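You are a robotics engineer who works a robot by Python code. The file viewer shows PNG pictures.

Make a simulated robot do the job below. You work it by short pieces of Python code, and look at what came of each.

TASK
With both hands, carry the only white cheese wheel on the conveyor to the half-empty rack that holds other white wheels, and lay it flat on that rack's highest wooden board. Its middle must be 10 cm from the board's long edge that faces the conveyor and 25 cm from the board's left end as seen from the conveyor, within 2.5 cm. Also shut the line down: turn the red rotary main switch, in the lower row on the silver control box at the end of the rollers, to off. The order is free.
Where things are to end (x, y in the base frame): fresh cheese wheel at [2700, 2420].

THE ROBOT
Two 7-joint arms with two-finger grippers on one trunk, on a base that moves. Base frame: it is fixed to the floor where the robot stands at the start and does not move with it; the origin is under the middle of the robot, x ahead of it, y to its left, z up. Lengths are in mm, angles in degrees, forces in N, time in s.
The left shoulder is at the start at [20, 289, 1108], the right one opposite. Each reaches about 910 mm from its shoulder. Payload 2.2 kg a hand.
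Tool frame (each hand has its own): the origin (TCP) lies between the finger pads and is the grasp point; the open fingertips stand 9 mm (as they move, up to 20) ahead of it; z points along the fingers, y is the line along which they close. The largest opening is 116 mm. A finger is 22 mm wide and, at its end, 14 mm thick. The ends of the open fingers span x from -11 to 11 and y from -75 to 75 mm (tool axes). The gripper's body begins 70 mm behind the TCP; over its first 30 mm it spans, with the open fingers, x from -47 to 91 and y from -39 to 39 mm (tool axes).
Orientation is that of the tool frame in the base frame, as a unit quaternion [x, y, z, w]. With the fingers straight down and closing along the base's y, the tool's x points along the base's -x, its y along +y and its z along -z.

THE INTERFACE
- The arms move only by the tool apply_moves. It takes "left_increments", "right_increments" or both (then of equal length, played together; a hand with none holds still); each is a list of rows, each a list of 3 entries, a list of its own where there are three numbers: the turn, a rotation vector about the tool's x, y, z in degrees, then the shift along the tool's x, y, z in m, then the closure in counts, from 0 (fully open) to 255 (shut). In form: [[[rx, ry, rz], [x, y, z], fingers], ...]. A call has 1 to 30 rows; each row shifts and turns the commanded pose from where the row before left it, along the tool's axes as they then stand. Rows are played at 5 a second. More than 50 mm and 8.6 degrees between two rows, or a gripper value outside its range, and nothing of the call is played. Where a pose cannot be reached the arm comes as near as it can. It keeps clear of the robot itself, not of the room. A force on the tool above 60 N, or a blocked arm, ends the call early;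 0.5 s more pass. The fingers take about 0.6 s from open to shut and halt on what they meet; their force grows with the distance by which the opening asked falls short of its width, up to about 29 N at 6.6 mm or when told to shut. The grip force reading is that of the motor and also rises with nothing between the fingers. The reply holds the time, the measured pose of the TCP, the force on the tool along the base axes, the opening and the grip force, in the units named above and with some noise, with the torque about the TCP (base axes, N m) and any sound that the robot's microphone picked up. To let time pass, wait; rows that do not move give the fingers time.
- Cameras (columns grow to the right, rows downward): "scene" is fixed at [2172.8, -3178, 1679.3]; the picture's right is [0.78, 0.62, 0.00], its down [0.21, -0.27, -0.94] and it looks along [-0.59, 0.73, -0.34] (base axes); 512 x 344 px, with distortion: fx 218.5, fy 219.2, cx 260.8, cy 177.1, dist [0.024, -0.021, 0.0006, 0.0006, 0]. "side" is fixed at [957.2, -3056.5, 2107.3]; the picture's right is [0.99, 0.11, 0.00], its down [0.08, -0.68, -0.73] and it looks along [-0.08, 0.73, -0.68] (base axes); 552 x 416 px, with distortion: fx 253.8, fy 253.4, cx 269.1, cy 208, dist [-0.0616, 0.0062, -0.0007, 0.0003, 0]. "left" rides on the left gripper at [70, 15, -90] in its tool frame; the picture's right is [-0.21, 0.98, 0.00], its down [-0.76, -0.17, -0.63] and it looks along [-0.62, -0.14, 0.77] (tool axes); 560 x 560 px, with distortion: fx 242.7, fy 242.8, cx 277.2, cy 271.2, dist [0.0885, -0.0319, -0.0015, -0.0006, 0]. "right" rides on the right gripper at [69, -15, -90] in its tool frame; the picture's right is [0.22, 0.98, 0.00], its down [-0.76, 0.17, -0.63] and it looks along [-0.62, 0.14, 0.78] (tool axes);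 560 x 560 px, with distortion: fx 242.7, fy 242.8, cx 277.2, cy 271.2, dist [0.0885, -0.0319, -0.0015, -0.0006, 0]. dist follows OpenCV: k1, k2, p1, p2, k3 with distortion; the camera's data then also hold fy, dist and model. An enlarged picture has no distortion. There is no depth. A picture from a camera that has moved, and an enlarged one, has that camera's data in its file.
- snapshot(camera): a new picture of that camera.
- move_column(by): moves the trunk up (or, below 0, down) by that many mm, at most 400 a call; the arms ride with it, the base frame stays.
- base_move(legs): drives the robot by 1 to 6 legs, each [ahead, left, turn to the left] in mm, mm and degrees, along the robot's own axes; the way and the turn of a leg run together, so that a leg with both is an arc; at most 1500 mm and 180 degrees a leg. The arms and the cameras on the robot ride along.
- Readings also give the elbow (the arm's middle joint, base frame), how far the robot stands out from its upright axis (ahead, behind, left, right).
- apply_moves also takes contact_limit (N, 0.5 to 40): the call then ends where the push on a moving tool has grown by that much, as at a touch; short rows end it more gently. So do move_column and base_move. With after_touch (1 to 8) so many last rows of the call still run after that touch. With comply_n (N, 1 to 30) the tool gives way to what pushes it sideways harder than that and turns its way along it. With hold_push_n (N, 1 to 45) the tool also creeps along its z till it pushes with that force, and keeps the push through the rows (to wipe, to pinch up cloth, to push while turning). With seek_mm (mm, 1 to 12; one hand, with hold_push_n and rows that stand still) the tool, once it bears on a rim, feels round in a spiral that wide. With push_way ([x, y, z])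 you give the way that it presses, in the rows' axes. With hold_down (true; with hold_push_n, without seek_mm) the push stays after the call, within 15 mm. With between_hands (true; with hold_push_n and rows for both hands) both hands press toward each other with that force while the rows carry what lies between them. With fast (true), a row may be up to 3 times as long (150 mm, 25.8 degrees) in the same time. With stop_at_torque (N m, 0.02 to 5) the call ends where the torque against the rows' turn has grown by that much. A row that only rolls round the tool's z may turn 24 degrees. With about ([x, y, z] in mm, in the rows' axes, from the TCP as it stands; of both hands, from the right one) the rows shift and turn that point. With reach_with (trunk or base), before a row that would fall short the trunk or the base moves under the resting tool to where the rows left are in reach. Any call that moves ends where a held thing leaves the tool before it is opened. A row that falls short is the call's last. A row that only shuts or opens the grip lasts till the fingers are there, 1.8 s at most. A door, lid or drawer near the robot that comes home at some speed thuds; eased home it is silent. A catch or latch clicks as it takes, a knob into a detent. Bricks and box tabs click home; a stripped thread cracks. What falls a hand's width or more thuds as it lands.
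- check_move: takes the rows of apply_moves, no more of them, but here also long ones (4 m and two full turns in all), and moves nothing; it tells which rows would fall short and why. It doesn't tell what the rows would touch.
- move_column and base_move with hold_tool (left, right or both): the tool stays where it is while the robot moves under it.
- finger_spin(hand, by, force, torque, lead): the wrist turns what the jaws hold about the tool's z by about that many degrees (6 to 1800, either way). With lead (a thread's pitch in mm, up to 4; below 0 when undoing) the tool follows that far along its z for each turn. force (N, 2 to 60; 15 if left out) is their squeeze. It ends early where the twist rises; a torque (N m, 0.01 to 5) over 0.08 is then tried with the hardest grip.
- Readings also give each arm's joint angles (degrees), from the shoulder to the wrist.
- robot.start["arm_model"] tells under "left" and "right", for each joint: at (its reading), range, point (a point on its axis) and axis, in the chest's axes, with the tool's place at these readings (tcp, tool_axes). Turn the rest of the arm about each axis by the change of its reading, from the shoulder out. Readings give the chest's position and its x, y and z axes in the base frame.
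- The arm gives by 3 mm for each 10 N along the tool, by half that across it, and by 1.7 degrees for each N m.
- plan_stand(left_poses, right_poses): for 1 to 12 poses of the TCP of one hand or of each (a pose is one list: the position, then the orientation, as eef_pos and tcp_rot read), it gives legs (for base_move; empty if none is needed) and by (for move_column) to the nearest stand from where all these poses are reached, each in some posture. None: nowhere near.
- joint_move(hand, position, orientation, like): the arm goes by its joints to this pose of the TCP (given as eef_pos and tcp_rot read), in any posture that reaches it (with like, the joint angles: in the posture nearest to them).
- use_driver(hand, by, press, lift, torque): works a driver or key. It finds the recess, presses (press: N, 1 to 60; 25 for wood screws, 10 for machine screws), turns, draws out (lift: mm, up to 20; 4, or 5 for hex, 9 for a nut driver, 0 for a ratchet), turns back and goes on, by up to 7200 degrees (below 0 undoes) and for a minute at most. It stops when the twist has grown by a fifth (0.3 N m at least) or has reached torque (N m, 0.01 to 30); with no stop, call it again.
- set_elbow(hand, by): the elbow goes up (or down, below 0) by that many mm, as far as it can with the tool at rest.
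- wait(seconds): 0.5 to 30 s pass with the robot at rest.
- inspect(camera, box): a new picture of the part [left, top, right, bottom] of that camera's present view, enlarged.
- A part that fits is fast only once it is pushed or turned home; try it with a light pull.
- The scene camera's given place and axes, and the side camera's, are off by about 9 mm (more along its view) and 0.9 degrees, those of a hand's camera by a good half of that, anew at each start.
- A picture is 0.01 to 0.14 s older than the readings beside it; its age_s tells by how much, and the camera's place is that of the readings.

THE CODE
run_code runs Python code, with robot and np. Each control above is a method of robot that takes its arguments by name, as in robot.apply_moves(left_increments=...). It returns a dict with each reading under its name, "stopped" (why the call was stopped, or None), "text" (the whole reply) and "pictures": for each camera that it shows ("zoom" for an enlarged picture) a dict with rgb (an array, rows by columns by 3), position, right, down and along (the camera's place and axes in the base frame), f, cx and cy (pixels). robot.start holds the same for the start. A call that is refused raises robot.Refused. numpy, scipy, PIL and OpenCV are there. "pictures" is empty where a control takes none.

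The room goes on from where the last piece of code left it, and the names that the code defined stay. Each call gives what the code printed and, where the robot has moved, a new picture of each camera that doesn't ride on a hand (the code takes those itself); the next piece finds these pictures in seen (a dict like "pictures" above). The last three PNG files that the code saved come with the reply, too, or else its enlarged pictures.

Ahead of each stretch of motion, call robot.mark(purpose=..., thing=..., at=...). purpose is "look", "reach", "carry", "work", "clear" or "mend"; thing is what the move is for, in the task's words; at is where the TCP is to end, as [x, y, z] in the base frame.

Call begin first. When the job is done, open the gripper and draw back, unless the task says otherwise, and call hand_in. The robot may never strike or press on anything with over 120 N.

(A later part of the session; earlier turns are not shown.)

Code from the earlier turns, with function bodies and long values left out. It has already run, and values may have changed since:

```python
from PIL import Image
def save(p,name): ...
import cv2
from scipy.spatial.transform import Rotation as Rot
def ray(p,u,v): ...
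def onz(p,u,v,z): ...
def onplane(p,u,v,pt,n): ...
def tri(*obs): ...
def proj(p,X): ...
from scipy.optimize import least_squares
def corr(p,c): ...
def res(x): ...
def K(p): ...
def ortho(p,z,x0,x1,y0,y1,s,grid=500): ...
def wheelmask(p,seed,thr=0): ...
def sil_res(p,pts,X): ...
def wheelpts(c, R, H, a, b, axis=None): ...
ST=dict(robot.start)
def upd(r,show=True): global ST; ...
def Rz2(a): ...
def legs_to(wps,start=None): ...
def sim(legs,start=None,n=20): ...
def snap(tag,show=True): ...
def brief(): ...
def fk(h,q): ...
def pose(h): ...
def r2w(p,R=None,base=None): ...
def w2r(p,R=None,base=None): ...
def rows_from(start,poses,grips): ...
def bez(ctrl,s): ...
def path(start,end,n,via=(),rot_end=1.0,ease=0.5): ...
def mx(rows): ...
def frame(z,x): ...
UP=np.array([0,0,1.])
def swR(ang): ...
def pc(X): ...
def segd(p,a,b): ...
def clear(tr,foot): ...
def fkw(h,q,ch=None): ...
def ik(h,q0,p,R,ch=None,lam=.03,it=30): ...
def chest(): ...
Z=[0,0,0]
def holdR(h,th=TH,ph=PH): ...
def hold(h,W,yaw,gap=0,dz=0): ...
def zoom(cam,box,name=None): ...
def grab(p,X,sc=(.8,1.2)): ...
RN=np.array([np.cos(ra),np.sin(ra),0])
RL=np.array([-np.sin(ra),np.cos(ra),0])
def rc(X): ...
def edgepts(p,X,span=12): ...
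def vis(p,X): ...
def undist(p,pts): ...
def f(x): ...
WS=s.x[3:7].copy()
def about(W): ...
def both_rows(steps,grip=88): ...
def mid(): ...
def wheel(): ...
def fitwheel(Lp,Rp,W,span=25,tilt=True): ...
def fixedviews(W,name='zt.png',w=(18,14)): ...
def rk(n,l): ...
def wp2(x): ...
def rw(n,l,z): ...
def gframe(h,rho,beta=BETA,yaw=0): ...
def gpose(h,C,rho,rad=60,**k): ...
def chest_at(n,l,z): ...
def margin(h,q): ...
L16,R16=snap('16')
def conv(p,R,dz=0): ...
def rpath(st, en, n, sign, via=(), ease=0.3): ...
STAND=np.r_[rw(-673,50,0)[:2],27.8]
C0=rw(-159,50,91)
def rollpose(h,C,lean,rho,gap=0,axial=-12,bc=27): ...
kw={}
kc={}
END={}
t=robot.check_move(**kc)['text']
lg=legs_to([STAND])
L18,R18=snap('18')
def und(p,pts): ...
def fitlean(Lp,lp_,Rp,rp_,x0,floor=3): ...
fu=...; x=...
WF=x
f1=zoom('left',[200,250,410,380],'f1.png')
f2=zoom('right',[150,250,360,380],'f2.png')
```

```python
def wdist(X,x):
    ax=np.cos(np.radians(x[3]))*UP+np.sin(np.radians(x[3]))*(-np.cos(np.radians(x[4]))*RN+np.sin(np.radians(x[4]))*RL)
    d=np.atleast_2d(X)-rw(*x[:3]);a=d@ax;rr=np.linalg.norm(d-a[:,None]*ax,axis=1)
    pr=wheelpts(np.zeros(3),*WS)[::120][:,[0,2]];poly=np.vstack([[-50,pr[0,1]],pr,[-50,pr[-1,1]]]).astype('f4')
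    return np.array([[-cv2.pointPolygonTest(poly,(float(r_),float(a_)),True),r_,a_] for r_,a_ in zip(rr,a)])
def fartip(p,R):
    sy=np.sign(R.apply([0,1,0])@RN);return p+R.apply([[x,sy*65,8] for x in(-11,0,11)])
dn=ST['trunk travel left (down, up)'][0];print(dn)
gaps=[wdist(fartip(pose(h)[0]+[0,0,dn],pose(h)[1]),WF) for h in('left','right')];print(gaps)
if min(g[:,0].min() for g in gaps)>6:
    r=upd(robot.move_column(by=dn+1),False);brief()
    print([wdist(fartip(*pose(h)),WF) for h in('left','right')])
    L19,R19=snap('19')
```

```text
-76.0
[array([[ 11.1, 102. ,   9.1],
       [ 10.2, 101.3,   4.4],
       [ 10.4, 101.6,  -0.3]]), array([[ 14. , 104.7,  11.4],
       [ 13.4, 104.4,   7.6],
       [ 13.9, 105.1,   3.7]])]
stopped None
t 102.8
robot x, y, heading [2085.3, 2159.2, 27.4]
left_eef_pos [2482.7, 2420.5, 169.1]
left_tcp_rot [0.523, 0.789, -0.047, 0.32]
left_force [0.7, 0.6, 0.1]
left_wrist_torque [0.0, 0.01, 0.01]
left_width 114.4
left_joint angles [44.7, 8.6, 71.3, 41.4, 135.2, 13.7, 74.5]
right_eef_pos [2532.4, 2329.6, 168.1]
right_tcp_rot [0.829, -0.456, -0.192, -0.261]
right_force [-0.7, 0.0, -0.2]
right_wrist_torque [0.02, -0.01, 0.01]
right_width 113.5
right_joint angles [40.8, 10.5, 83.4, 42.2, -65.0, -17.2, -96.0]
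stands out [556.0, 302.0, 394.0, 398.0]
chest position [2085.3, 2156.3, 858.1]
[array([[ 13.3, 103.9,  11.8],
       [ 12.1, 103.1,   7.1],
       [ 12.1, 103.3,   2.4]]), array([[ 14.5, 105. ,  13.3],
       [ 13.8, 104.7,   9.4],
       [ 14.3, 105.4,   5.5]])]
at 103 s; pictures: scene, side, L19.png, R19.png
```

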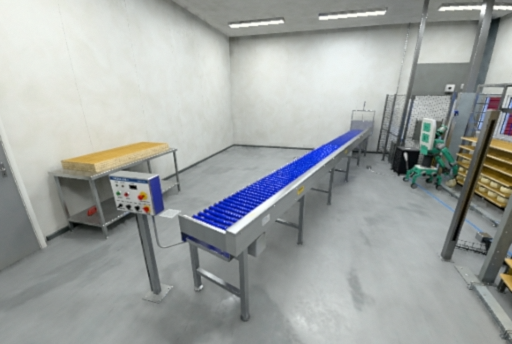

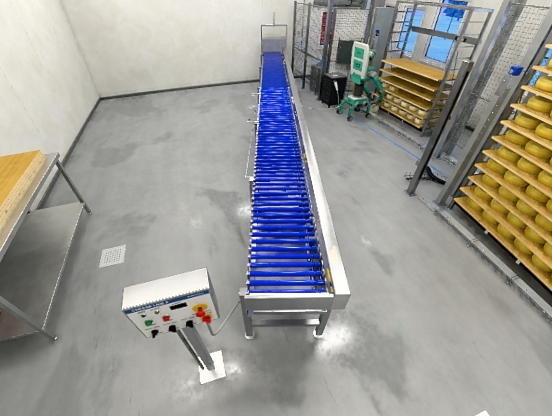

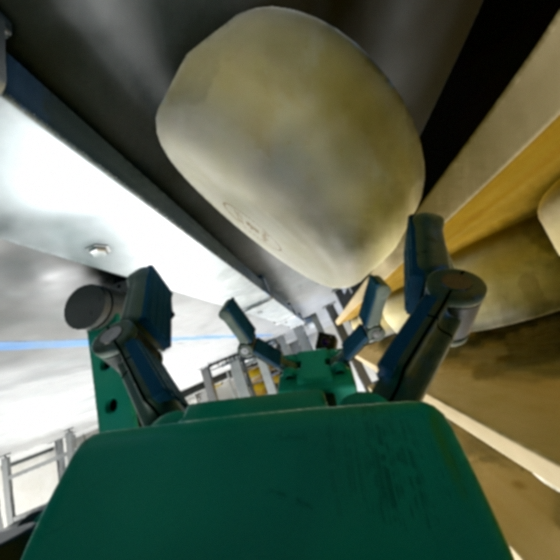

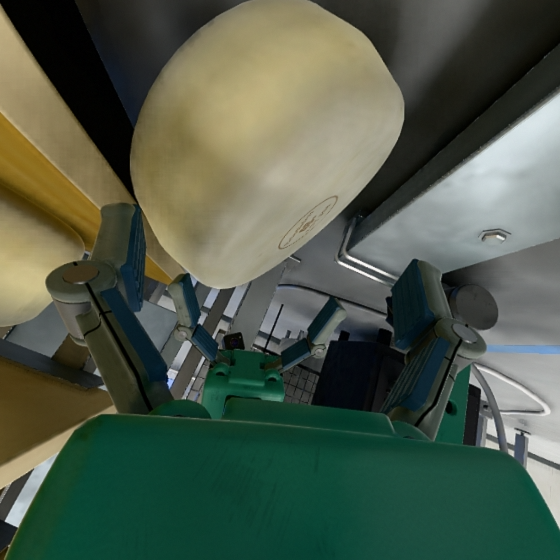

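```python
def wrows(h,steps,grip): 
    R=pose(h)[1];return [[Z,(R.inv().apply(d)/1000).tolist(),grip] for d in steps]
kw={}
for h in('left','right'):
    d=(pose(h)[1].apply([0,0,8])-5*RN)/2
    kw[h+'_increments']=wrows(h,[d,d]+[np.zeros(3)]*4,0)
r=upd(robot.apply_moves(**kw,hold_push_n=7))
print([wdist(fartip(*pose(h)),WF) for h in('left','right')])
L20,R20=snap('20')
```

```text
t: 104.4
left_eef_pos: [2486.9, 2416.0, 156.7]
left_tcp_rot: [0.522, 0.789, -0.041, 0.322]
left_force: [1.3, 2.7, 5.5]
left_mean force: [-0.27, 2.05, 4.41]
left_wrist_torque: [0.16, -0.27, 0.12]
left_width: 114.4
left_grip_force: 0.5
left_joint angles: [41.5, 5.4, 76.1, 34.7, 135.5, 15.6, 69.2]
left_elbow: [2174.6, 2531.6, 579.7]
right_eef_pos: [2529.3, 2337.8, 156.1]
right_tcp_rot: [0.828, -0.456, -0.189, -0.265]
right_force: [2.2, -1.9, 3.0]
right_mean force: [0.9, -1.4, 2.35]
right_wrist_torque: [0.13, -0.22, -0.13]
right_width: 114.5
right_grip_force: 2.3
right_joint angles: [37.8, 6.1, 89.0, 34.1, -62.3, -19.3, -104.8]
right_elbow: [2437.0, 2008.2, 565.5]
left joints allow a turn about the tool's z of: [250.0, -110.0]
right joints allow a turn about the tool's z of: [330.0, -70.0]
trunk travel left (down, up): [-1.0, 489.0]
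robot x, y, heading: [2085.3, 2159.2, 27.4]
stands out: [556.0, 302.0, 370.0, 365.0]
chest position: [2084.3, 2156.9, 857.2]
chest axes: [[0.8844, 0.4667, -0.003], [-0.4667, 0.8844, 0.0001], [0.0026, 0.0013, 1.0]]
[array([[ 1.7, 92.8,  5.3],
       [ 0.6, 91.9,  0.6],
       [ 0.9, 92. , -4.1]]), array([[ 2. , 93. ,  6.7],
       [ 1.2, 92.4,  2.8],
       [ 1.7, 92.9, -1. ]])]
at 104 s; pictures: scene, side, L20.png, R20.png
```

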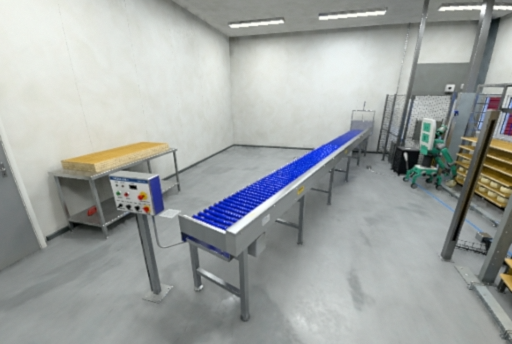

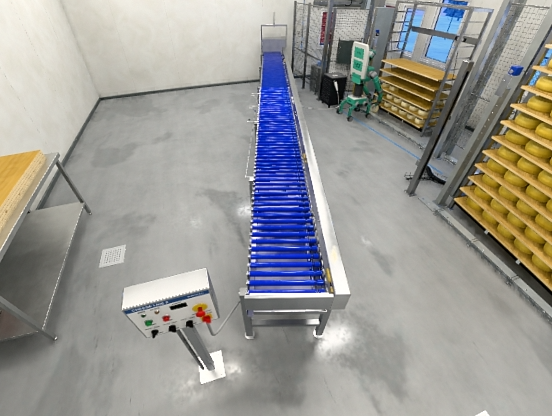

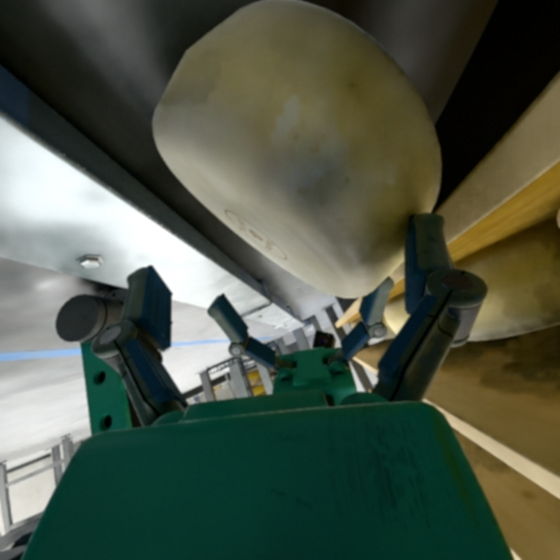

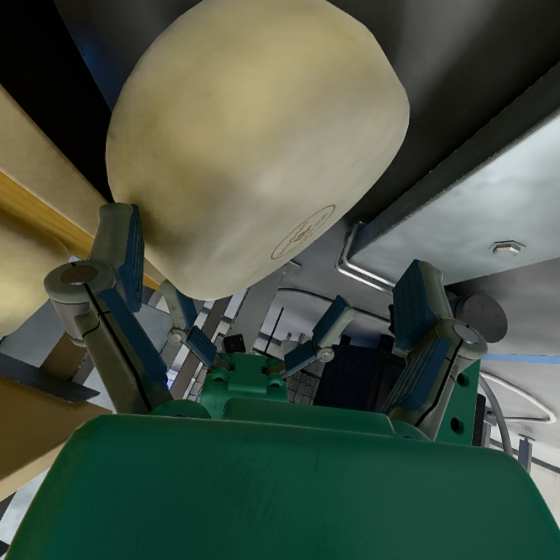

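```python
tt=np.linspace(0,1,15);ss=.4*tt+.6*(3*tt**2-2*tt**3);ang=np.radians(-28+32*ss)
pn=-91*(ang-ang[0])-81*(np.sin(ang)-np.sin(ang[0]));pz=81*(np.cos(ang)-np.cos(ang[0]))
steps=[a*RN+b*UP for a,b in zip(np.diff(pn),np.diff(pz))]
r=upd(robot.apply_moves(left_increments=wrows('left',steps,0),right_increments=wrows('right',steps,0),hold_push_n=6),False);brief()
print(rc(pose('left')[0]),rc(pose('right')[0]))
L21,R21=snap('21');d3=zoom('side',[356,92,392,119],'d3.png')
```

```text
stopped None
t 107.7
robot x, y, heading [2085.5, 2159.3, 27.4]
left_eef_pos [2405.7, 2370.5, 164.4]
left_tcp_rot [0.521, 0.789, -0.038, 0.323]
left_force [0.6, 4.4, 7.8]
left_wrist_torque [0.22, -0.44, 0.25]
left_width 114.7
left_joint angles [50.4, 11.1, 49.5, 62.9, 139.7, -9.1, 85.6]
right_eef_pos [2449.5, 2296.0, 163.5]
right_tcp_rot [0.826, -0.46, -0.185, -0.269]
right_force [5.8, -3.7, 6.0]
right_wrist_torque [0.14, -0.25, -0.37]
right_width 115.0
right_joint angles [53.4, 8.9, 41.6, 62.6, -53.1, 12.3, -73.8]
stands out [464.0, 302.0, 420.0, 406.0]
chest position [2084.2, 2156.7, 857.3]
[-283.4   93.5  164.4] [-279.4    7.1  163.5]
at 108 s; pictures: scene, side, L21.png, R21.png, d3.png
```

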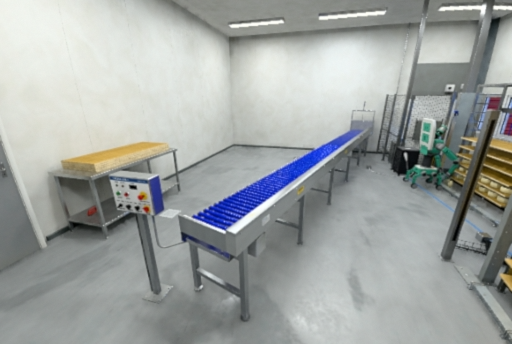

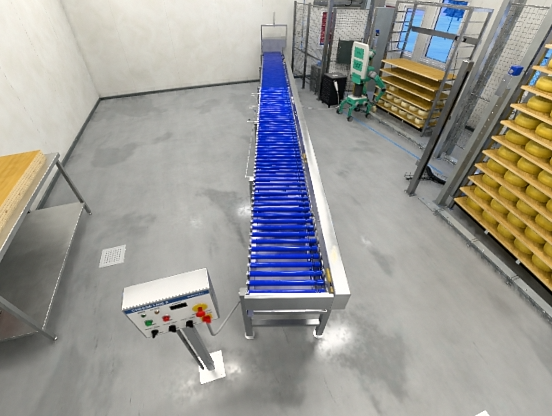

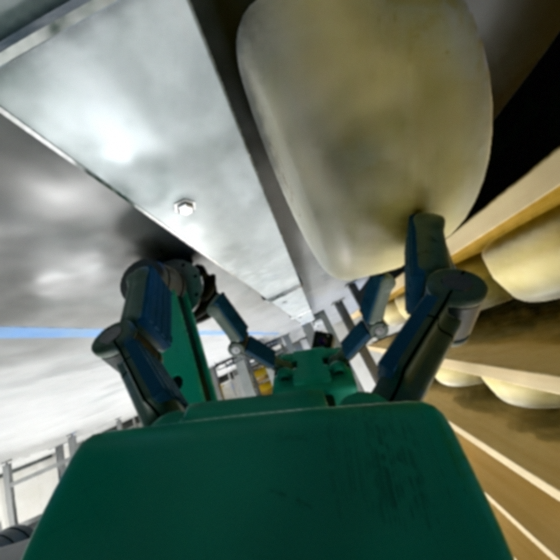

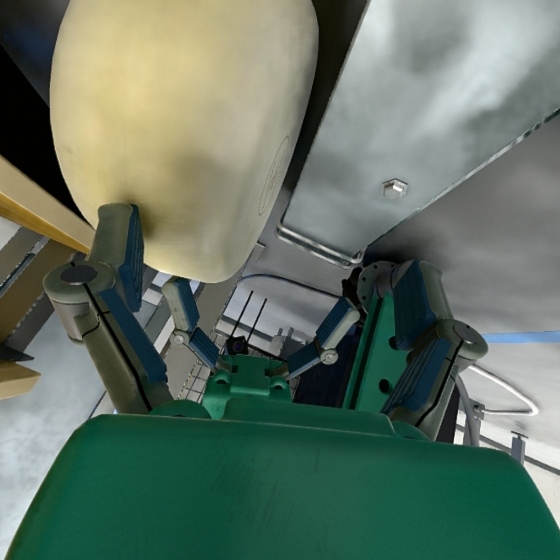

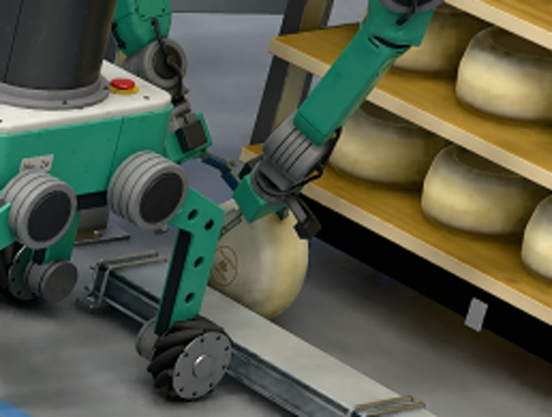

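```python
x,fu=fitlean(L21,[(252,3),(237,35),(241,85),(262,145),(290,210),(318,262),(338,280),(370,275),(460,225),(482,185),(493,130),(489,65),(466,5)],R21,[(65,3),(53,55),(50,105),(58,160),(78,208),(160,270),(205,283),(232,278),(255,245),(280,190),(302,120),(318,50),(312,5)],[-213,52,91,93,-3]);print(x,fu);WF=x
print([wdist(fartip(*pose(h)),WF) for h in('left','right')])
for rho,n_ in((6,-214),(8,-216),(10,-219)):
  for rad in(58,48):
    out=[]
    for h in('left','right'):
        q=np.array(ST[h+'_joint angles'])
        for rr_ in(110,90,70,rad): q=ik(h,q,*gpose(h,rw(n_,WF[1],WF[2]),rho,rr_))
        out.append(q)
    print(rho,rad,out)
```

```text
[-210.3   50.9   88.6   91.7   -3. ] [ 2.7  1.3  3.5  4.   3.6  2.3  0.6 -3.1 -2.6 -2.  -0.5  1.2 -0.5  0.9 -0.5  0.4  1.3  2.  -0.   0.9 -0.1 -2.5 -1.6 -2.1 -0.6 -4.5 -0.9]
[array([[ 7.4, 98.4,  6.2],
       [ 4.7, 95.9,  4.2],
       [ 3.3, 94.5,  2.2]]), array([[ 6.7, 97.8,  5.2],
       [ 4.3, 95.4,  4.3],
       [ 3.2, 94.3,  3.4]])]
6 58 [array([ 37.7,  -6.6,  78.9,  10.2, 142.1,  32.1,  62.7]), array([  36.5,   -5.9,   93.4,   10.6,  -54. ,  -33.3, -115.5])]
6 48 [array([ 37.3,  -7. ,  78.9,  10.2, 141.8,  31. ,  62.9]), array([  36. ,   -6.5,   93.5,   10.2,  -54.3,  -32.3, -115.6])]
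8 58 [array([ 38.1,  -2.2,  78. ,  19.6, 139.7,  26.4,  65.6]), array([  36.1,   -0.4,   90.2,   22.2,  -57.2,  -27.5, -109.1])]
8 48 [array([ 36.5,  -7. ,  81.3,  10.2, 141.2,  29.6,  60. ]), array([  35.3,   -6.5,   95.2,   10.2,  -54.2,  -30.8, -118.5])]
10 58 [array([ 38.2,   1.1,  77.1,  26.9, 137.3,  21.3,  68.1]), array([  35.7,    2.6,   88.5,   28.4,  -59.5,  -23.2, -106. ])]
10 48 [array([ 35.5,  -6.8,  84. ,  10.6, 140.2,  28. ,  57.1]), array([  34.4,   -4.4,   95.3,   14.8,  -55.7,  -27.8, -117.9])]
at 108 s; pictures: none, as the robot has not moved
```

```python
BETA=32.
def gp(h,C,rho,back=0,yaw=0):
    sg=1 if h=='left' else -1;d,a,R=gframe(h,rho,beta=BETA,yaw=yaw);u=gframe(h,rho,beta=0,yaw=yaw)[0];l=Rot.from_euler('z',yaw,degrees=True).apply(RL)
    return C+44*u+sg*34*l+back*d,R
kw={};kc={};CM={}
CG=rw(-225,51,91)
for h in('left','right'):
    p,R=pose(h);R0_=r2w(*w2r(*END[h],base=[1872.3,1965.85,29.8]))[1];st=(p,R0_)
    zt_=R0_.apply([0,0,1]);a=(p-16*zt_,R0_)
    b=gp(h,rw(-201,51,91),13,58,2);c=gp(h,rw(-204,51,91),13,20,2)
    ps=[(p-6*zt_,R0_),a]+path(a,b,5,via=[(a[0]+b[0])/2-5*zt_],ease=.5)+path(b,c,4,ease=.6);CM[h]=c
    print([round(wdist(fartip(*pp),[-212,51,91,93,-3])[:,0].min()) for pp in ps])
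    kw[h+'_increments']=rows_from(st,ps,0);kc[h+'_increments']=rows_from(st,ps+[gp(h,CG,13,0,2)],[0]*len(ps)+[70])
    q=np.array(ST[h+'_joint angles'])
    for pp in ps: q=ik(h,q,*pp)
    print(q,ik(h,q,*gp(h,CG,13,0,2)))
t=robot.check_move(**kc)['text'];print(t)
```

```text
[5, 15, 18, 22, 27, 33, 38, 33, 26, 22, 21]
[ 46.1   5.3  59.4  41.5 140.5   7.9  82.2] [ 42.4   3.3  62.1  37.6 139.8   8.1  79.5]
[6, 16, 18, 22, 27, 33, 38, 33, 26, 21, 20]
[ 41.8   7.   74.1  39.  -59.8 -15.9 -94.5] [ 38.7   4.7  76.2  35.3 -59.4 -15.5 -97.8]
every row is in reach
at 108 s; pictures: scene, side
```

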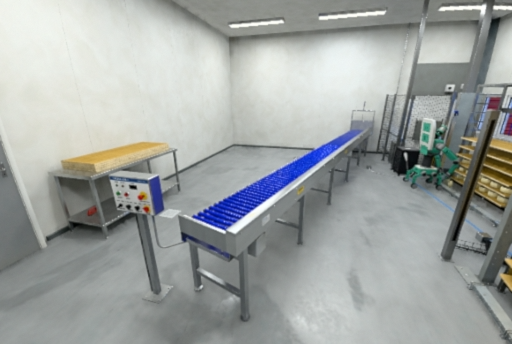

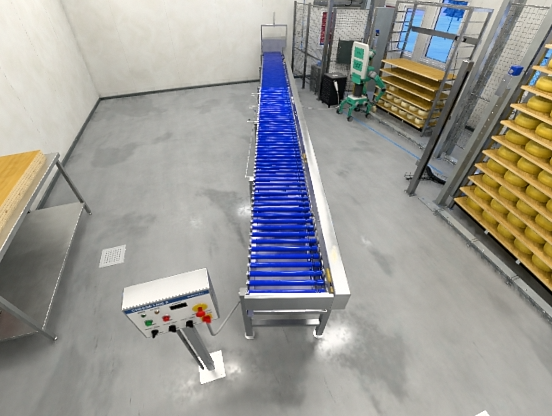

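```python
r=upd(robot.apply_moves(**kw),False);brief()
for h in('left','right'): print(rc(pose(h)[0]),rc(CM[h][0]),np.degrees((CM[h][1].inv()*pose(h)[1]).as_rotvec()))
L22,R22=snap('22');d3=zoom('side',[356,92,392,119],'d3.png')
```

```text
stopped None
t 111.0
robot x, y, heading [2085.3, 2159.2, 27.4]
left_eef_pos [2460.3, 2400.9, 146.6]
left_tcp_rot [0.504, 0.811, -0.043, 0.294]
left_force [0.2, -0.8, -1.1]
left_wrist_torque [0.03, 0.01, -0.01]
left_width 114.6
left_joint angles [46.2, 5.6, 58.8, 42.8, 140.0, 6.5, 83.1]
right_eef_pos [2499.8, 2324.2, 148.3]
right_tcp_rot [0.841, -0.451, -0.185, -0.233]
right_force [-0.2, -0.5, -0.7]
right_wrist_torque [-0.03, 0.01, 0.0]
right_width 113.8
right_joint angles [42.4, 8.0, 71.9, 41.9, -60.8, -13.7, -91.6]
stands out [525.0, 302.0, 382.0, 390.0]
chest position [2086.4, 2157.6, 857.7]
[-220.9   94.9  146.6] [-219.3   95.1  150.4] [-0.2 -0.2 -0.2]
[-221.8    8.6  148.3] [-216.1    6.   150.4] [ 0.  -0.4 -0. ]
at 111 s; pictures: scene, side, L22.png, R22.png, d3.png
```

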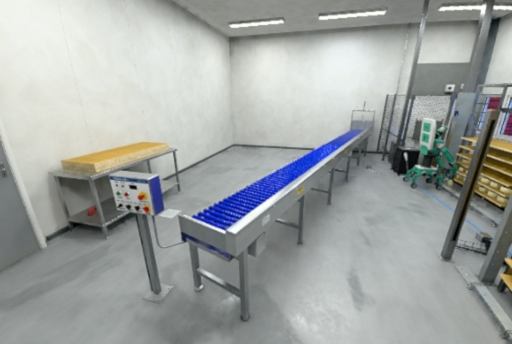

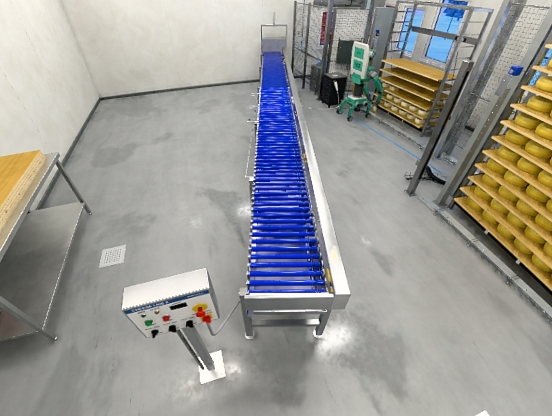

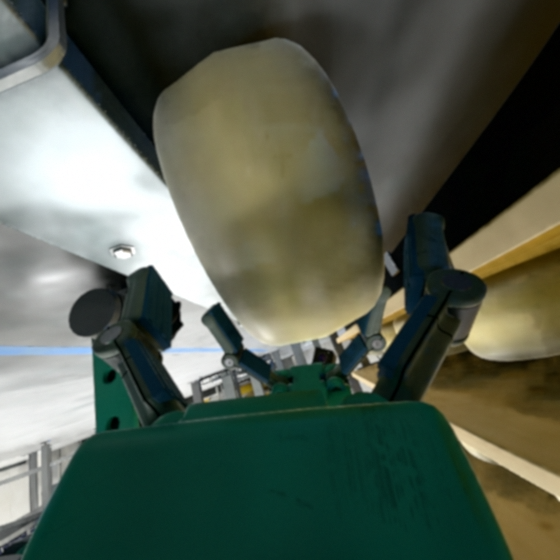

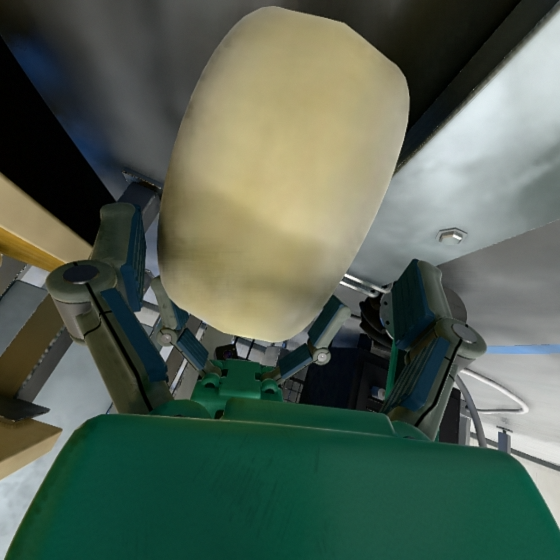

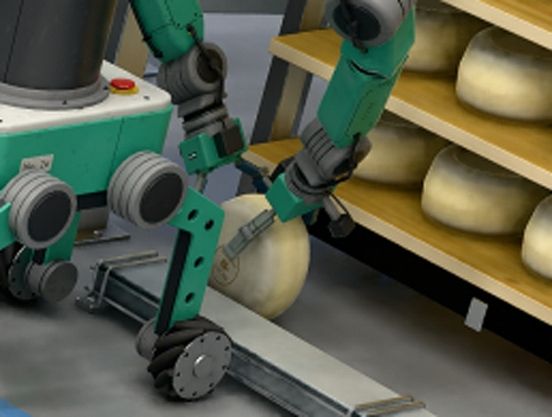

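```python
x,fu=fitlean(L22,[(278,38),(215,52),(160,93),(153,125),(163,180),(190,245),(220,300),(245,335),(275,346),(320,338),(365,318),(381,292),(384,250),(372,180),(345,108),(315,58)],R22,[(270,6),(235,27),(205,68),(178,135),(163,200),(157,255),(165,292),(215,327),(275,342),(298,335),(335,290),(370,225),(398,160),(409,115),(403,72),(345,22)],WF);print(x,fu);WF=x
for rho,n_ in((7,-216),(9,-219),(11,-222)):
    kc={h+'_increments':rows_from(pose(h),[gp(h,rw(n_,WF[1],91),rho,0,1)],255) for h in('left','right')}
    print(rho,[ik(h,ST[h+'_joint angles'],*gp(h,rw(n_,WF[1],91),rho,0,1)) for h in('left','right')],robot.check_move(**kc)['text'])
```

```text
[-207.6   52.1   90.4   90.2   -2.5] [-2.5 -1.4 -0.7 -2.7 -1.6 -1.6 -0.3  2.2 -1.9 -2.1  0.6 -3.1 -2.4 -0.6 -0.9 -0.6 -1.4 -3.5 -1.6 -0.7 -0.5  1.8  2.3 -0.5 -0.4 -0.4 -1.4 -1.7 -0.3
 -0.6 -2.2 -0.1 -0.3]
7 [array([ 40.9,  -1.2,  67.5,  24.7, 141.5,  22. ,  75.4]), array([  38.3,   -1.3,   81.7,   22.1,  -55.2,  -26.6, -103.4])] every row is in reach
9 [array([ 41.6,   1.1,  65.8,  30.4, 140.4,  17.1,  77.1]), array([ 38.6,   1.7,  79. ,  28.7, -57.2, -21.8, -99.6])] every row is in reach
11 [array([ 42. ,   2.6,  64.4,  34.4, 139.5,  12.9,  78.1]), array([ 38.8,   3.6,  76.7,  33.2, -58.8, -17.7, -96.9])] every row is in reach
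at 111 s; pictures: scene, side
```

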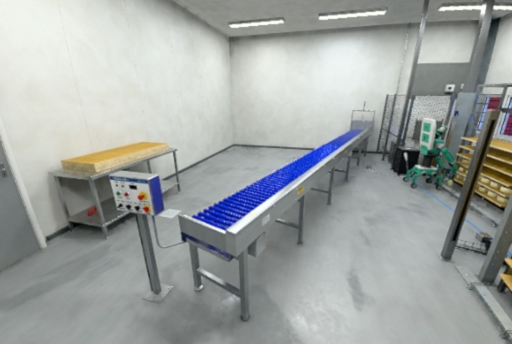

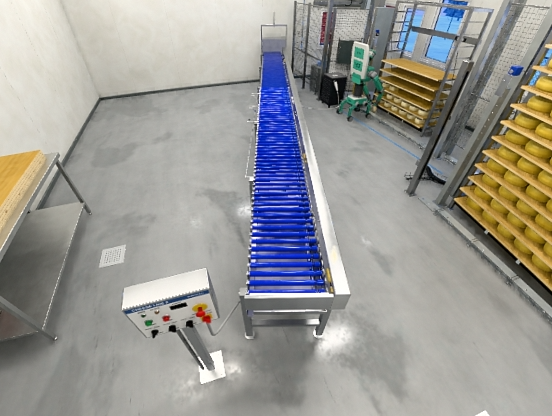

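```python
CG=rw(-219.5,52,90.5);RHO=8;GY=2
kw={}
for h in('left','right'):
    st=(pose(h)[0],CM[h][1]);en=gp(h,CG,RHO,0,GY);ps=path(st,en,5,ease=.6);CM[h]=en
    kw[h+'_increments']=rows_from(st,ps,[0,0,0,0,15])+[[Z,Z,45],[Z,Z,255],[Z,Z,255]]
r=upd(robot.apply_moves(**kw))
for h in('left','right'): print(rc(pose(h)[0]),rc(CM[h][0]),np.degrees((CM[h][1].inv()*pose(h)[1]).as_rotvec()))
L23,R23=snap('23');d3=zoom('side',[356,92,392,119],'d3.png')
```

```text
t: 114.4
left_eef_pos: [2460.2, 2388.4, 133.6]
left_tcp_rot: [0.495, 0.821, -0.075, 0.274]
left_force: [3.1, 2.1, 0.0]
left_mean force: [3.19, 2.01, 1.37]
left_wrist_torque: [-0.13, -0.35, -0.07]
left_width: 85.4
left_grip_force: 20.4
left_joint angles: [43.2, 1.8, 62.5, 33.6, 140.8, 14.6, 81.5]
left_elbow: [2185.7, 2516.1, 581.5]
right_eef_pos: [2494.8, 2331.5, 134.2]
right_tcp_rot: [0.841, -0.46, -0.203, -0.197]
right_force: [-0.3, 1.6, 0.0]
right_mean force: [-0.79, 0.86, -0.05]
right_wrist_torque: [0.23, 0.09, 0.2]
right_width: 86.1
right_grip_force: 20.5
right_joint angles: [38.9, 1.2, 79.3, 27.5, -56.4, -23.9, -101.5]
right_elbow: [2420.2, 2032.6, 567.5]
left joints allow a turn about the tool's z of: [260.0, -100.0]
right joints allow a turn about the tool's z of: [300.0, -70.0]
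trunk travel left (down, up): [-1.0, 489.0]
robot x, y, heading: [2085.3, 2159.2, 27.4]
stands out: [503.0, 302.0, 359.0, 350.0]
chest position: [2086.5, 2157.8, 857.7]
chest axes: [[0.8844, 0.4668, -0.0041], [-0.4668, 0.8844, -0.0001], [0.0035, 0.002, 1.0]]
[-226.9   83.9  133.6] [-226.8   85.8  134.1] [-0.7  0.1 -0.1]
[-222.8   17.4  134.2] [-224.4   17.8  134.1] [ 0.   0.  -0.6]
at 114 s; pictures: scene, side, L23.png, R23.png, d3.png
```

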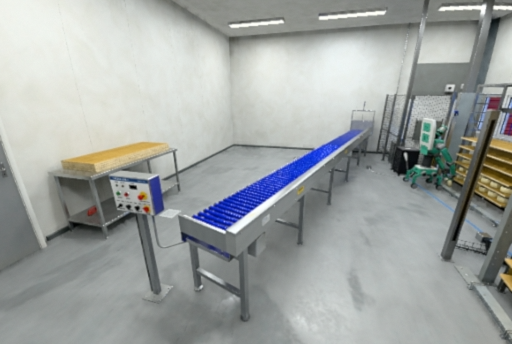

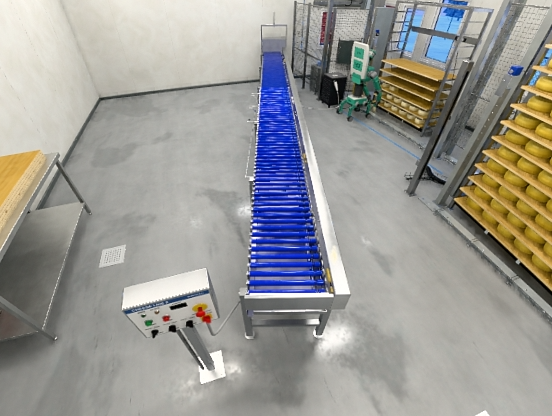

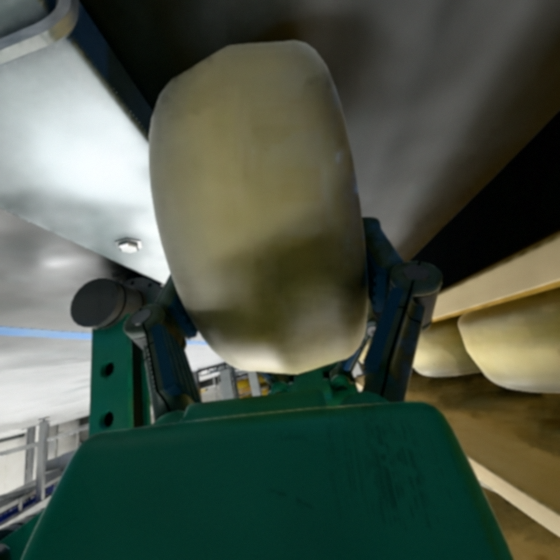

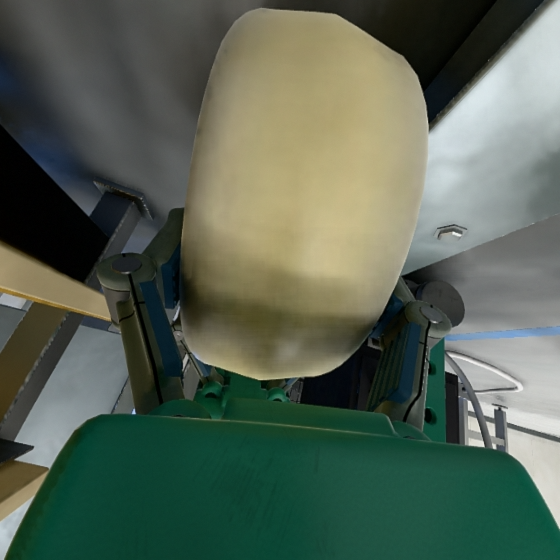

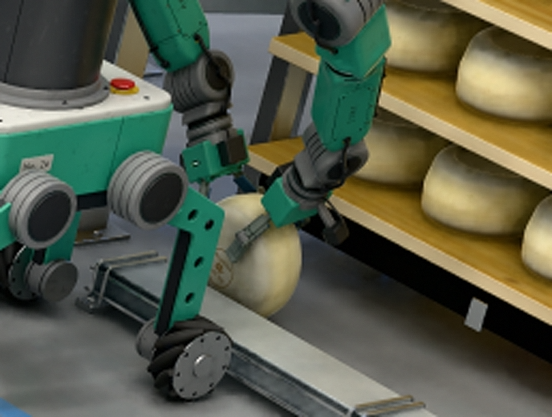

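```python
r=upd(robot.move_column(by=35),False);brief();print(ST['left_grip_force'],ST['right_grip_force'])
L24,R24=snap('24',False)
r=upd(robot.wait(seconds=2),False);print([(k,r[k]) for k in r if 'force' in k or 'width' in k])
L25,R25=snap('25',False)
Image.fromarray(np.vstack([np.hstack([p_['rgb'][:430,80:480] for p_ in row]) for row in((L23,L24,L25),(R23,R24,R25))])).save('cmp.png')
```

```text
stopped None
t 116.2
robot x, y, heading [2085.3, 2159.2, 27.4]
left_eef_pos [2458.9, 2388.5, 170.4]
left_tcp_rot [0.494, 0.822, -0.081, 0.272]
left_force [2.7, 0.8, -9.2]
left_wrist_torque [-0.27, -0.2, 0.0]
left_width 82.9
left_joint angles [43.0, 2.4, 63.9, 34.6, 137.7, 14.9, 83.6]
right_eef_pos [2491.7, 2329.4, 169.8]
right_tcp_rot [0.841, -0.461, -0.208, -0.194]
right_force [-3.3, -0.2, -12.9]
right_wrist_torque [0.15, 0.22, 0.25]
right_width 83.1
right_joint angles [39.3, 2.2, 78.3, 29.6, -56.4, -23.6, -100.1]
stands out [500.0, 301.0, 359.0, 352.0]
chest position [2086.7, 2157.6, 890.9]
25.1 20.6
[('left_force', [4.2, 0.3, -9.3]), ('left_mean force', [3.44, 0.45, -9.35]), ('left_width', 81.0), ('left_grip_force', 23.1), ('right_force', [-4.0, -1.0, -13.1]), ('right_mean force', [-3.51, -0.23, -12.84]), ('right_width', 81.3), ('right_grip_force', 21.7)]
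at 118 s; pictures: scene, side, cmp.png
```

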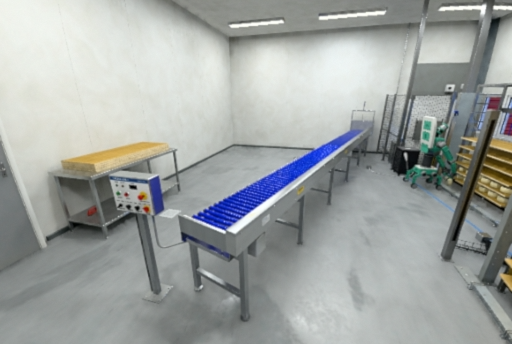

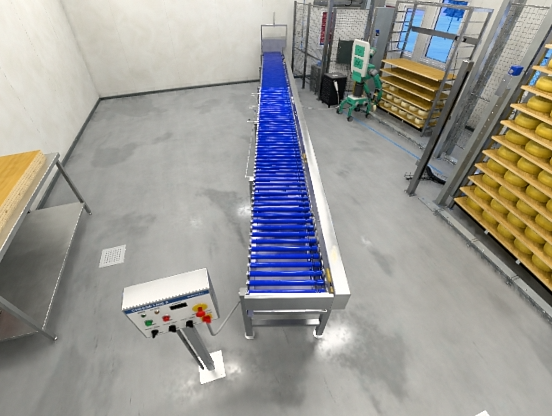

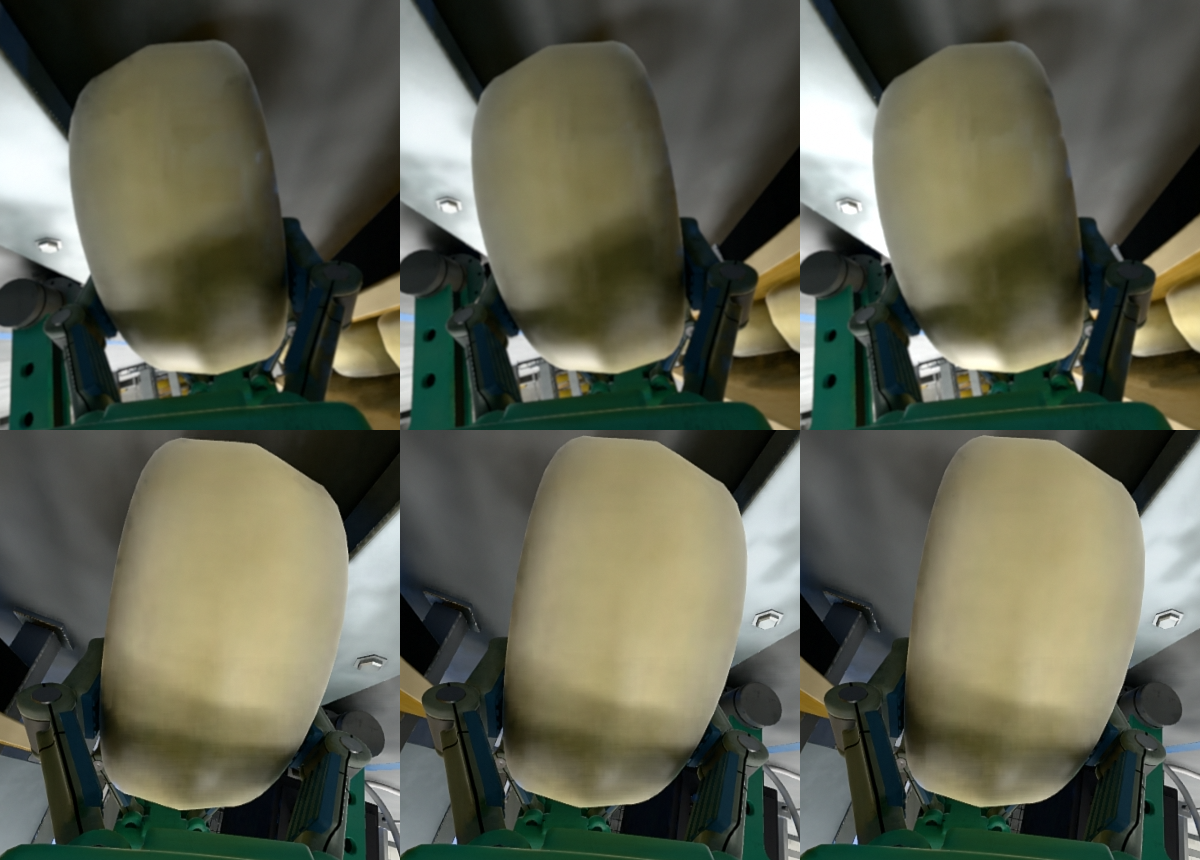

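```python
def short(): print(ST['stopped'],ST['t'],[(h,rc(pose(h)[0]).round(1).tolist(),ST[h+'_force'],ST[h+'_width'],ST[h+'_grip_force']) for h in('left','right')])
r=upd(robot.move_column(by=400),False);short()
if not r['stopped'] and min(ST['left_width'],ST['right_width'])>72:
    r=upd(robot.base_move(legs=legs_to([np.r_[rw(-790,-5,0)[:2],27.8]])),False);short();print(rc(np.r_[ST['robot x, y, heading'][:2],0]),ST['robot x, y, heading'])
L26,R26=snap('26',False)
def cmp(a,b): Image.fromarray(np.vstack([np.hstack([p_['rgb'][:430] for p_ in row]) for row in(a,b)])).save('cmp.png')
cmp((L25,L26),(R25,R26))
```

```text
None 123.7 [('left', [-227.3, 83.5, 569.0], [3.6, 2.8, -9.4], 81.0, 22.7), ('right', [-224.6, 17.4, 569.6], [-2.5, -2.3, -12.4], 81.3, 21.7)]
None 125.6 [('left', [-350.4, 27.6, 569.2], [2.4, 1.8, -8.5], 81.0, 23.1), ('right', [-347.3, -39.5, 569.2], [-3.8, -2.2, -12.9], 81.3, 21.5)]
[-797.2   -8.4    0. ] [1998.7, 2040.8, 28.2]
at 126 s; pictures: scene, side, cmp.png
```

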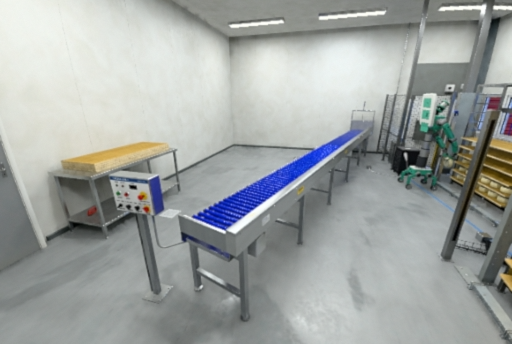

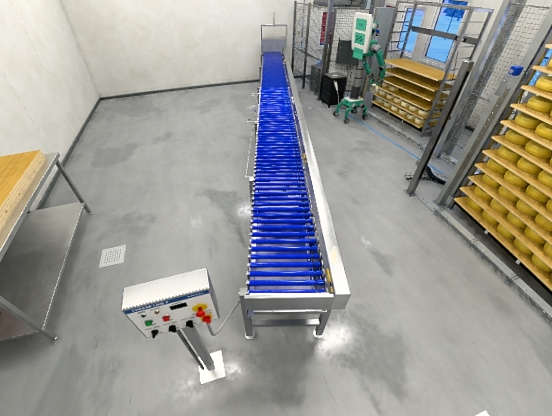

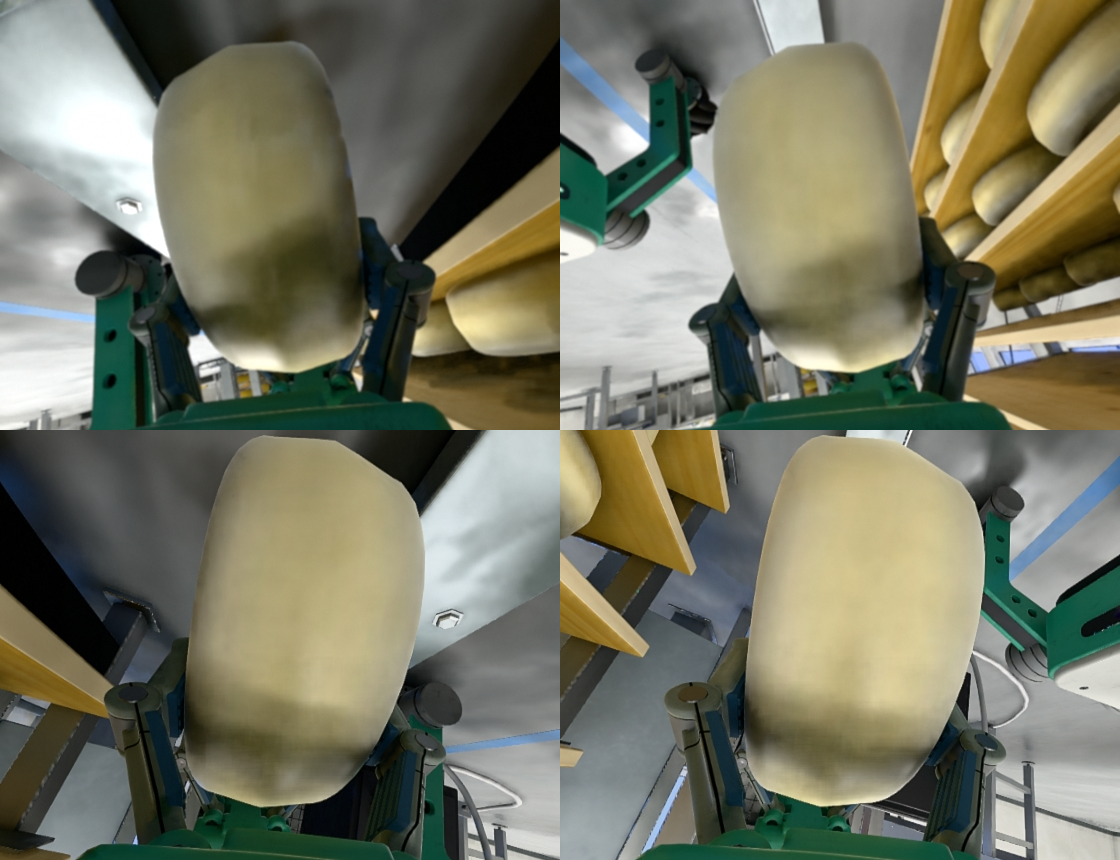

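```python
GY0=2+ST['robot x, y, heading'][2]-27.4
u_=gframe('left',8,beta=0,yaw=GY0)[0];CS=mid()-44*u_;print(rc(CS))
ctrl=[CS,rw(-335,-4,820),rw(-320,-2,1160),rw(-50,0,1098)]
N=36;tt=np.linspace(0,1,N+1);ss=.55*tt+.45*(3*tt**2-2*tt**3)
states=[(bez(ctrl,s_),8+37*s_,GY0*(1-s_)) for s_ in ss]
def hp(h,st): return gp(h,st[0],st[1],0,st[2])
def boardclear(X):
    X=rc(X);dn=np.maximum(-100-X[:,0],0);dz=np.maximum(X[:,2]-975,0);return np.hypot(dn,dz).min()
print([round(boardclear(wp2([*rc(c),90+rho,-y]))) for c,rho,y in states])
for h in('left','right'):
    q=np.array(ST[h+'_joint angles'])
    print([round(boardclear(hp(h,s_)[0]+hp(h,s_)[1].apply([[x,y,z] for x in(-13,13) for y in(-65,65) for z in(18,-45)]+[[95,y,z] for y in(-40,40) for z in(-70,-110)]))) for s_ in states[::2]])
    for i,s_ in enumerate(states):
        q=ik(h,q,*hp(h,s_))
        if i%4==0: pts=fkw(h,q)[0];print(q,rc(pts[3]),rc(pts[5]))
rest=[(rw(-60,0,1060),70,0),(rw(-78,0,1014),90,0)]
print(robot.check_move(**{h+'_increments':rows_from(hp(h,states[0]),[hp(h,s_) for s_ in states[2::2]+rest],255) for h in('left','right')})['text'])
```

```text
[-342.7   -5.6  525.6]
[191, 190, 188, 187, 186, 184, 182, 180, 177, 175, 171, 168, 163, 159, 153, 147, 140, 132, 124, 114, 104, 93, 81, 71, 63, 59, 56, 52, 49, 45, 43, 44, 44, 44, 43, 41, 38]
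[183, 183, 183, 182, 181, 178, 174, 168, 159, 148, 147, 154, 163, 173, 168, 146, 125, 106, 93]
[ 42.4   2.1  64.9  33.3 137.3  15.8  82.6] [-535.9  267.1 1013.2] [-380.4  136.7  743.7]
[ 61.6   5.4  39.7  62.1 141.   -2.7 103. ] [-463.4  297.6 1097. ] [-388.5  136.9  810. ]
[ 80.2   2.3  27.   84.3 152.2 -16.5 105.3] [-417.7  283.9 1201.6] [-397.7  137.1  898.5]
[ 97.    0.6  24.1 101.6 159.4 -23.9 104.5] [-406.6  274.4 1307.1] [-404.   137.5  998.8]
[112.7   0.7  24.9 112.7 163.5 -24.9 104.5] [-424.3  274.4 1405.6] [-402.1  138.2 1097.8]
[125.2   2.4  26.5 116.2 165.1 -20.6 105. ] [-457.3  283.8 1478.4] [-387.   139.2 1181.8]
[131.5   4.6  27.8 112.5 164.3 -14.4 104.8] [-480.3  296.5 1512. ] [-355.7  140.5 1240. ]
[130.9   6.2  29.2 103.6 161.8  -8.7 103.6] [-478.8  306.5 1509. ] [-309.9  141.8 1267.8]
[125.    7.3  31.7  91.5 158.2  -3.7 101.4] [-458.9  312.6 1478.1] [-256.   143.1 1268.5]
[116.7   7.9  36.   78.2 154.5   1.2  98.1] [-435.9  314.7 1431.8] [-205.7  144.1 1253.6]
[180, 180, 179, 179, 178, 175, 172, 166, 157, 147, 145, 153, 163, 173, 167, 146, 125, 106, 93]
[ 39.5   2.   77.   29.5 -55.4 -22.8 -99.8] [-538.7 -277.5 1004.7] [-366.2 -151.   743.6]
[ 59.3   8.3  46.5  60.6 -61.1  -3.1 -64.3] [-463.2 -324.1 1086. ] [-375.3 -151.   809.9]
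[ 81.9  -0.6  22.3  83.3 -42.5  16.6 -58.3] [-408.7 -277.8 1210.4] [-386.1 -150.8  898.5]
[ 99.2  -4.2  18.9 100.9 -32.5  24.8 -60.4] [-402.4 -257.1 1318.9] [-394.1 -150.5  998.8]
[115.   -4.5  20.3 112.1 -28.1  26.1 -60.5] [-424.2 -254.8 1417.1] [-394.  -149.8 1097.8]
[127.4  -2.4  22.7 115.7 -27.3  22.  -59.4] [-458.2 -267.6 1488.1] [-380.8 -148.8 1181.8]
[133.4   0.5  24.7 112.3 -28.7  15.8 -58.8] [-479.9 -285.3 1520.1] [-351.4 -147.6 1240. ]
[132.6   2.8  26.3 103.6 -31.5  10.2 -59.5] [-476.7 -299.1 1516.4] [-307.3 -146.2 1267.8]
[126.6   4.5  28.8  91.8 -35.3   5.4 -61.2] [-455.2 -308.3 1485.6] [-254.8 -145.  1268.5]
[118.1   5.9  33.5  78.8 -39.6   0.4 -64.2] [-430.5 -314.8 1438.6] [-205.7 -143.9 1253.6]
every row is in reach
at 126 s; pictures: scene, side
```

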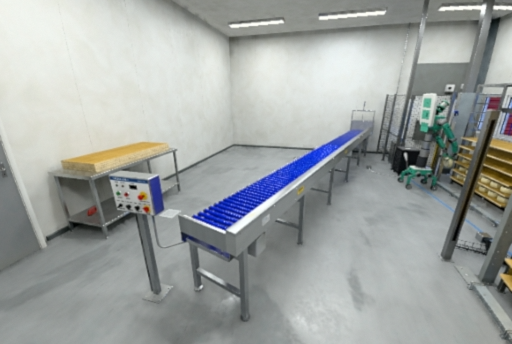

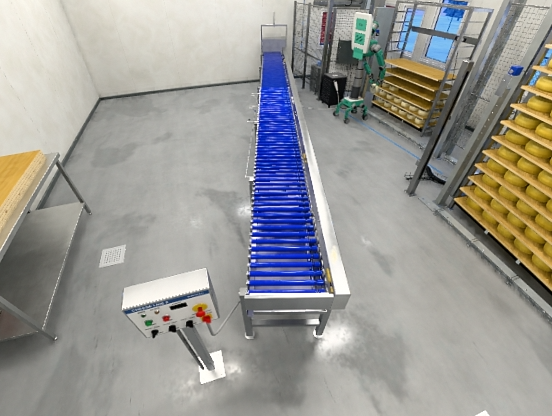

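```python
def go(sts,grip=255,**k):
    kw={h+'_increments':rows_from(hp(h,sts[0]),[hp(h,s_) for s_ in sts[1:]],grip) for h in('left','right')}
    t=robot.check_move(**kw)['text']
    assert 'every row' in t,t
    r=upd(robot.apply_moves(**kw,**k),False);short();return r
N=30;tt=np.linspace(0,1,N+1);ss=.45*tt+.55*(3*tt**2-2*tt**3)
states=[(bez(ctrl,s_),8+37*s_,GY0*(1-s_)) for s_ in ss]
robot.mark(purpose='carry',thing='white cheese wheel',at=hp('right',rest[-1])[0].tolist())
r=go(states);CUR=states[-1];brief()
for h in('left','right'): print(rc(pose(h)[0])-rc(hp(h,CUR)[0]),np.degrees((hp(h,CUR)[1].inv()*pose(h)[1]).as_rotvec()),rc(ST[h+'_elbow']))
L27,R27=snap('27',False);cmp((L26,L27),(R26,R27));d3=zoom('side',[366,38,416,76],'d3.png')
```

```text
None 132.4 [('left', [-78.8, 39.5, 1129.8], [3.6, -4.5, -10.5], 77.5, 25.7), ('right', [-76.8, -29.5, 1126.7], [-3.6, 5.2, -12.6], 78.6, 26.9)]
stopped None
t 132.4
robot x, y, heading [1998.6, 2041.1, 28.2]
left_eef_pos [2611.9, 2418.2, 1129.8]
left_tcp_rot [0.541, 0.715, 0.179, 0.406]
left_force [3.6, -4.5, -10.5]
left_wrist_torque [-0.31, -0.12, 0.74]
left_width 77.5
left_joint angles [118.0, 8.2, 35.5, 79.6, 129.5, 1.2, 124.9]
right_eef_pos [2645.8, 2358.1, 1126.7]
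right_tcp_rot [0.815, -0.374, -0.037, -0.441]
right_force [-3.6, 5.2, -12.6]
right_wrist_torque [-0.05, 0.57, -0.64]
right_width 78.6
right_joint angles [117.9, 6.9, 35.1, 78.8, -42.6, -1.3, -61.5]
stands out [767.0, 294.0, 400.0, 391.0]
chest position [2012.2, 2049.2, 1293.1]
[2.3 5.5 0.7] [ 0.3  0.5 -1.4] [-443.4  319.7 1443.9]
[ 4.3  4.5 -2.4] [-0.9 -0.3  1. ] [-437.1 -318.1 1439.3]
at 132 s; pictures: scene, side, cmp.png, d3.png
```

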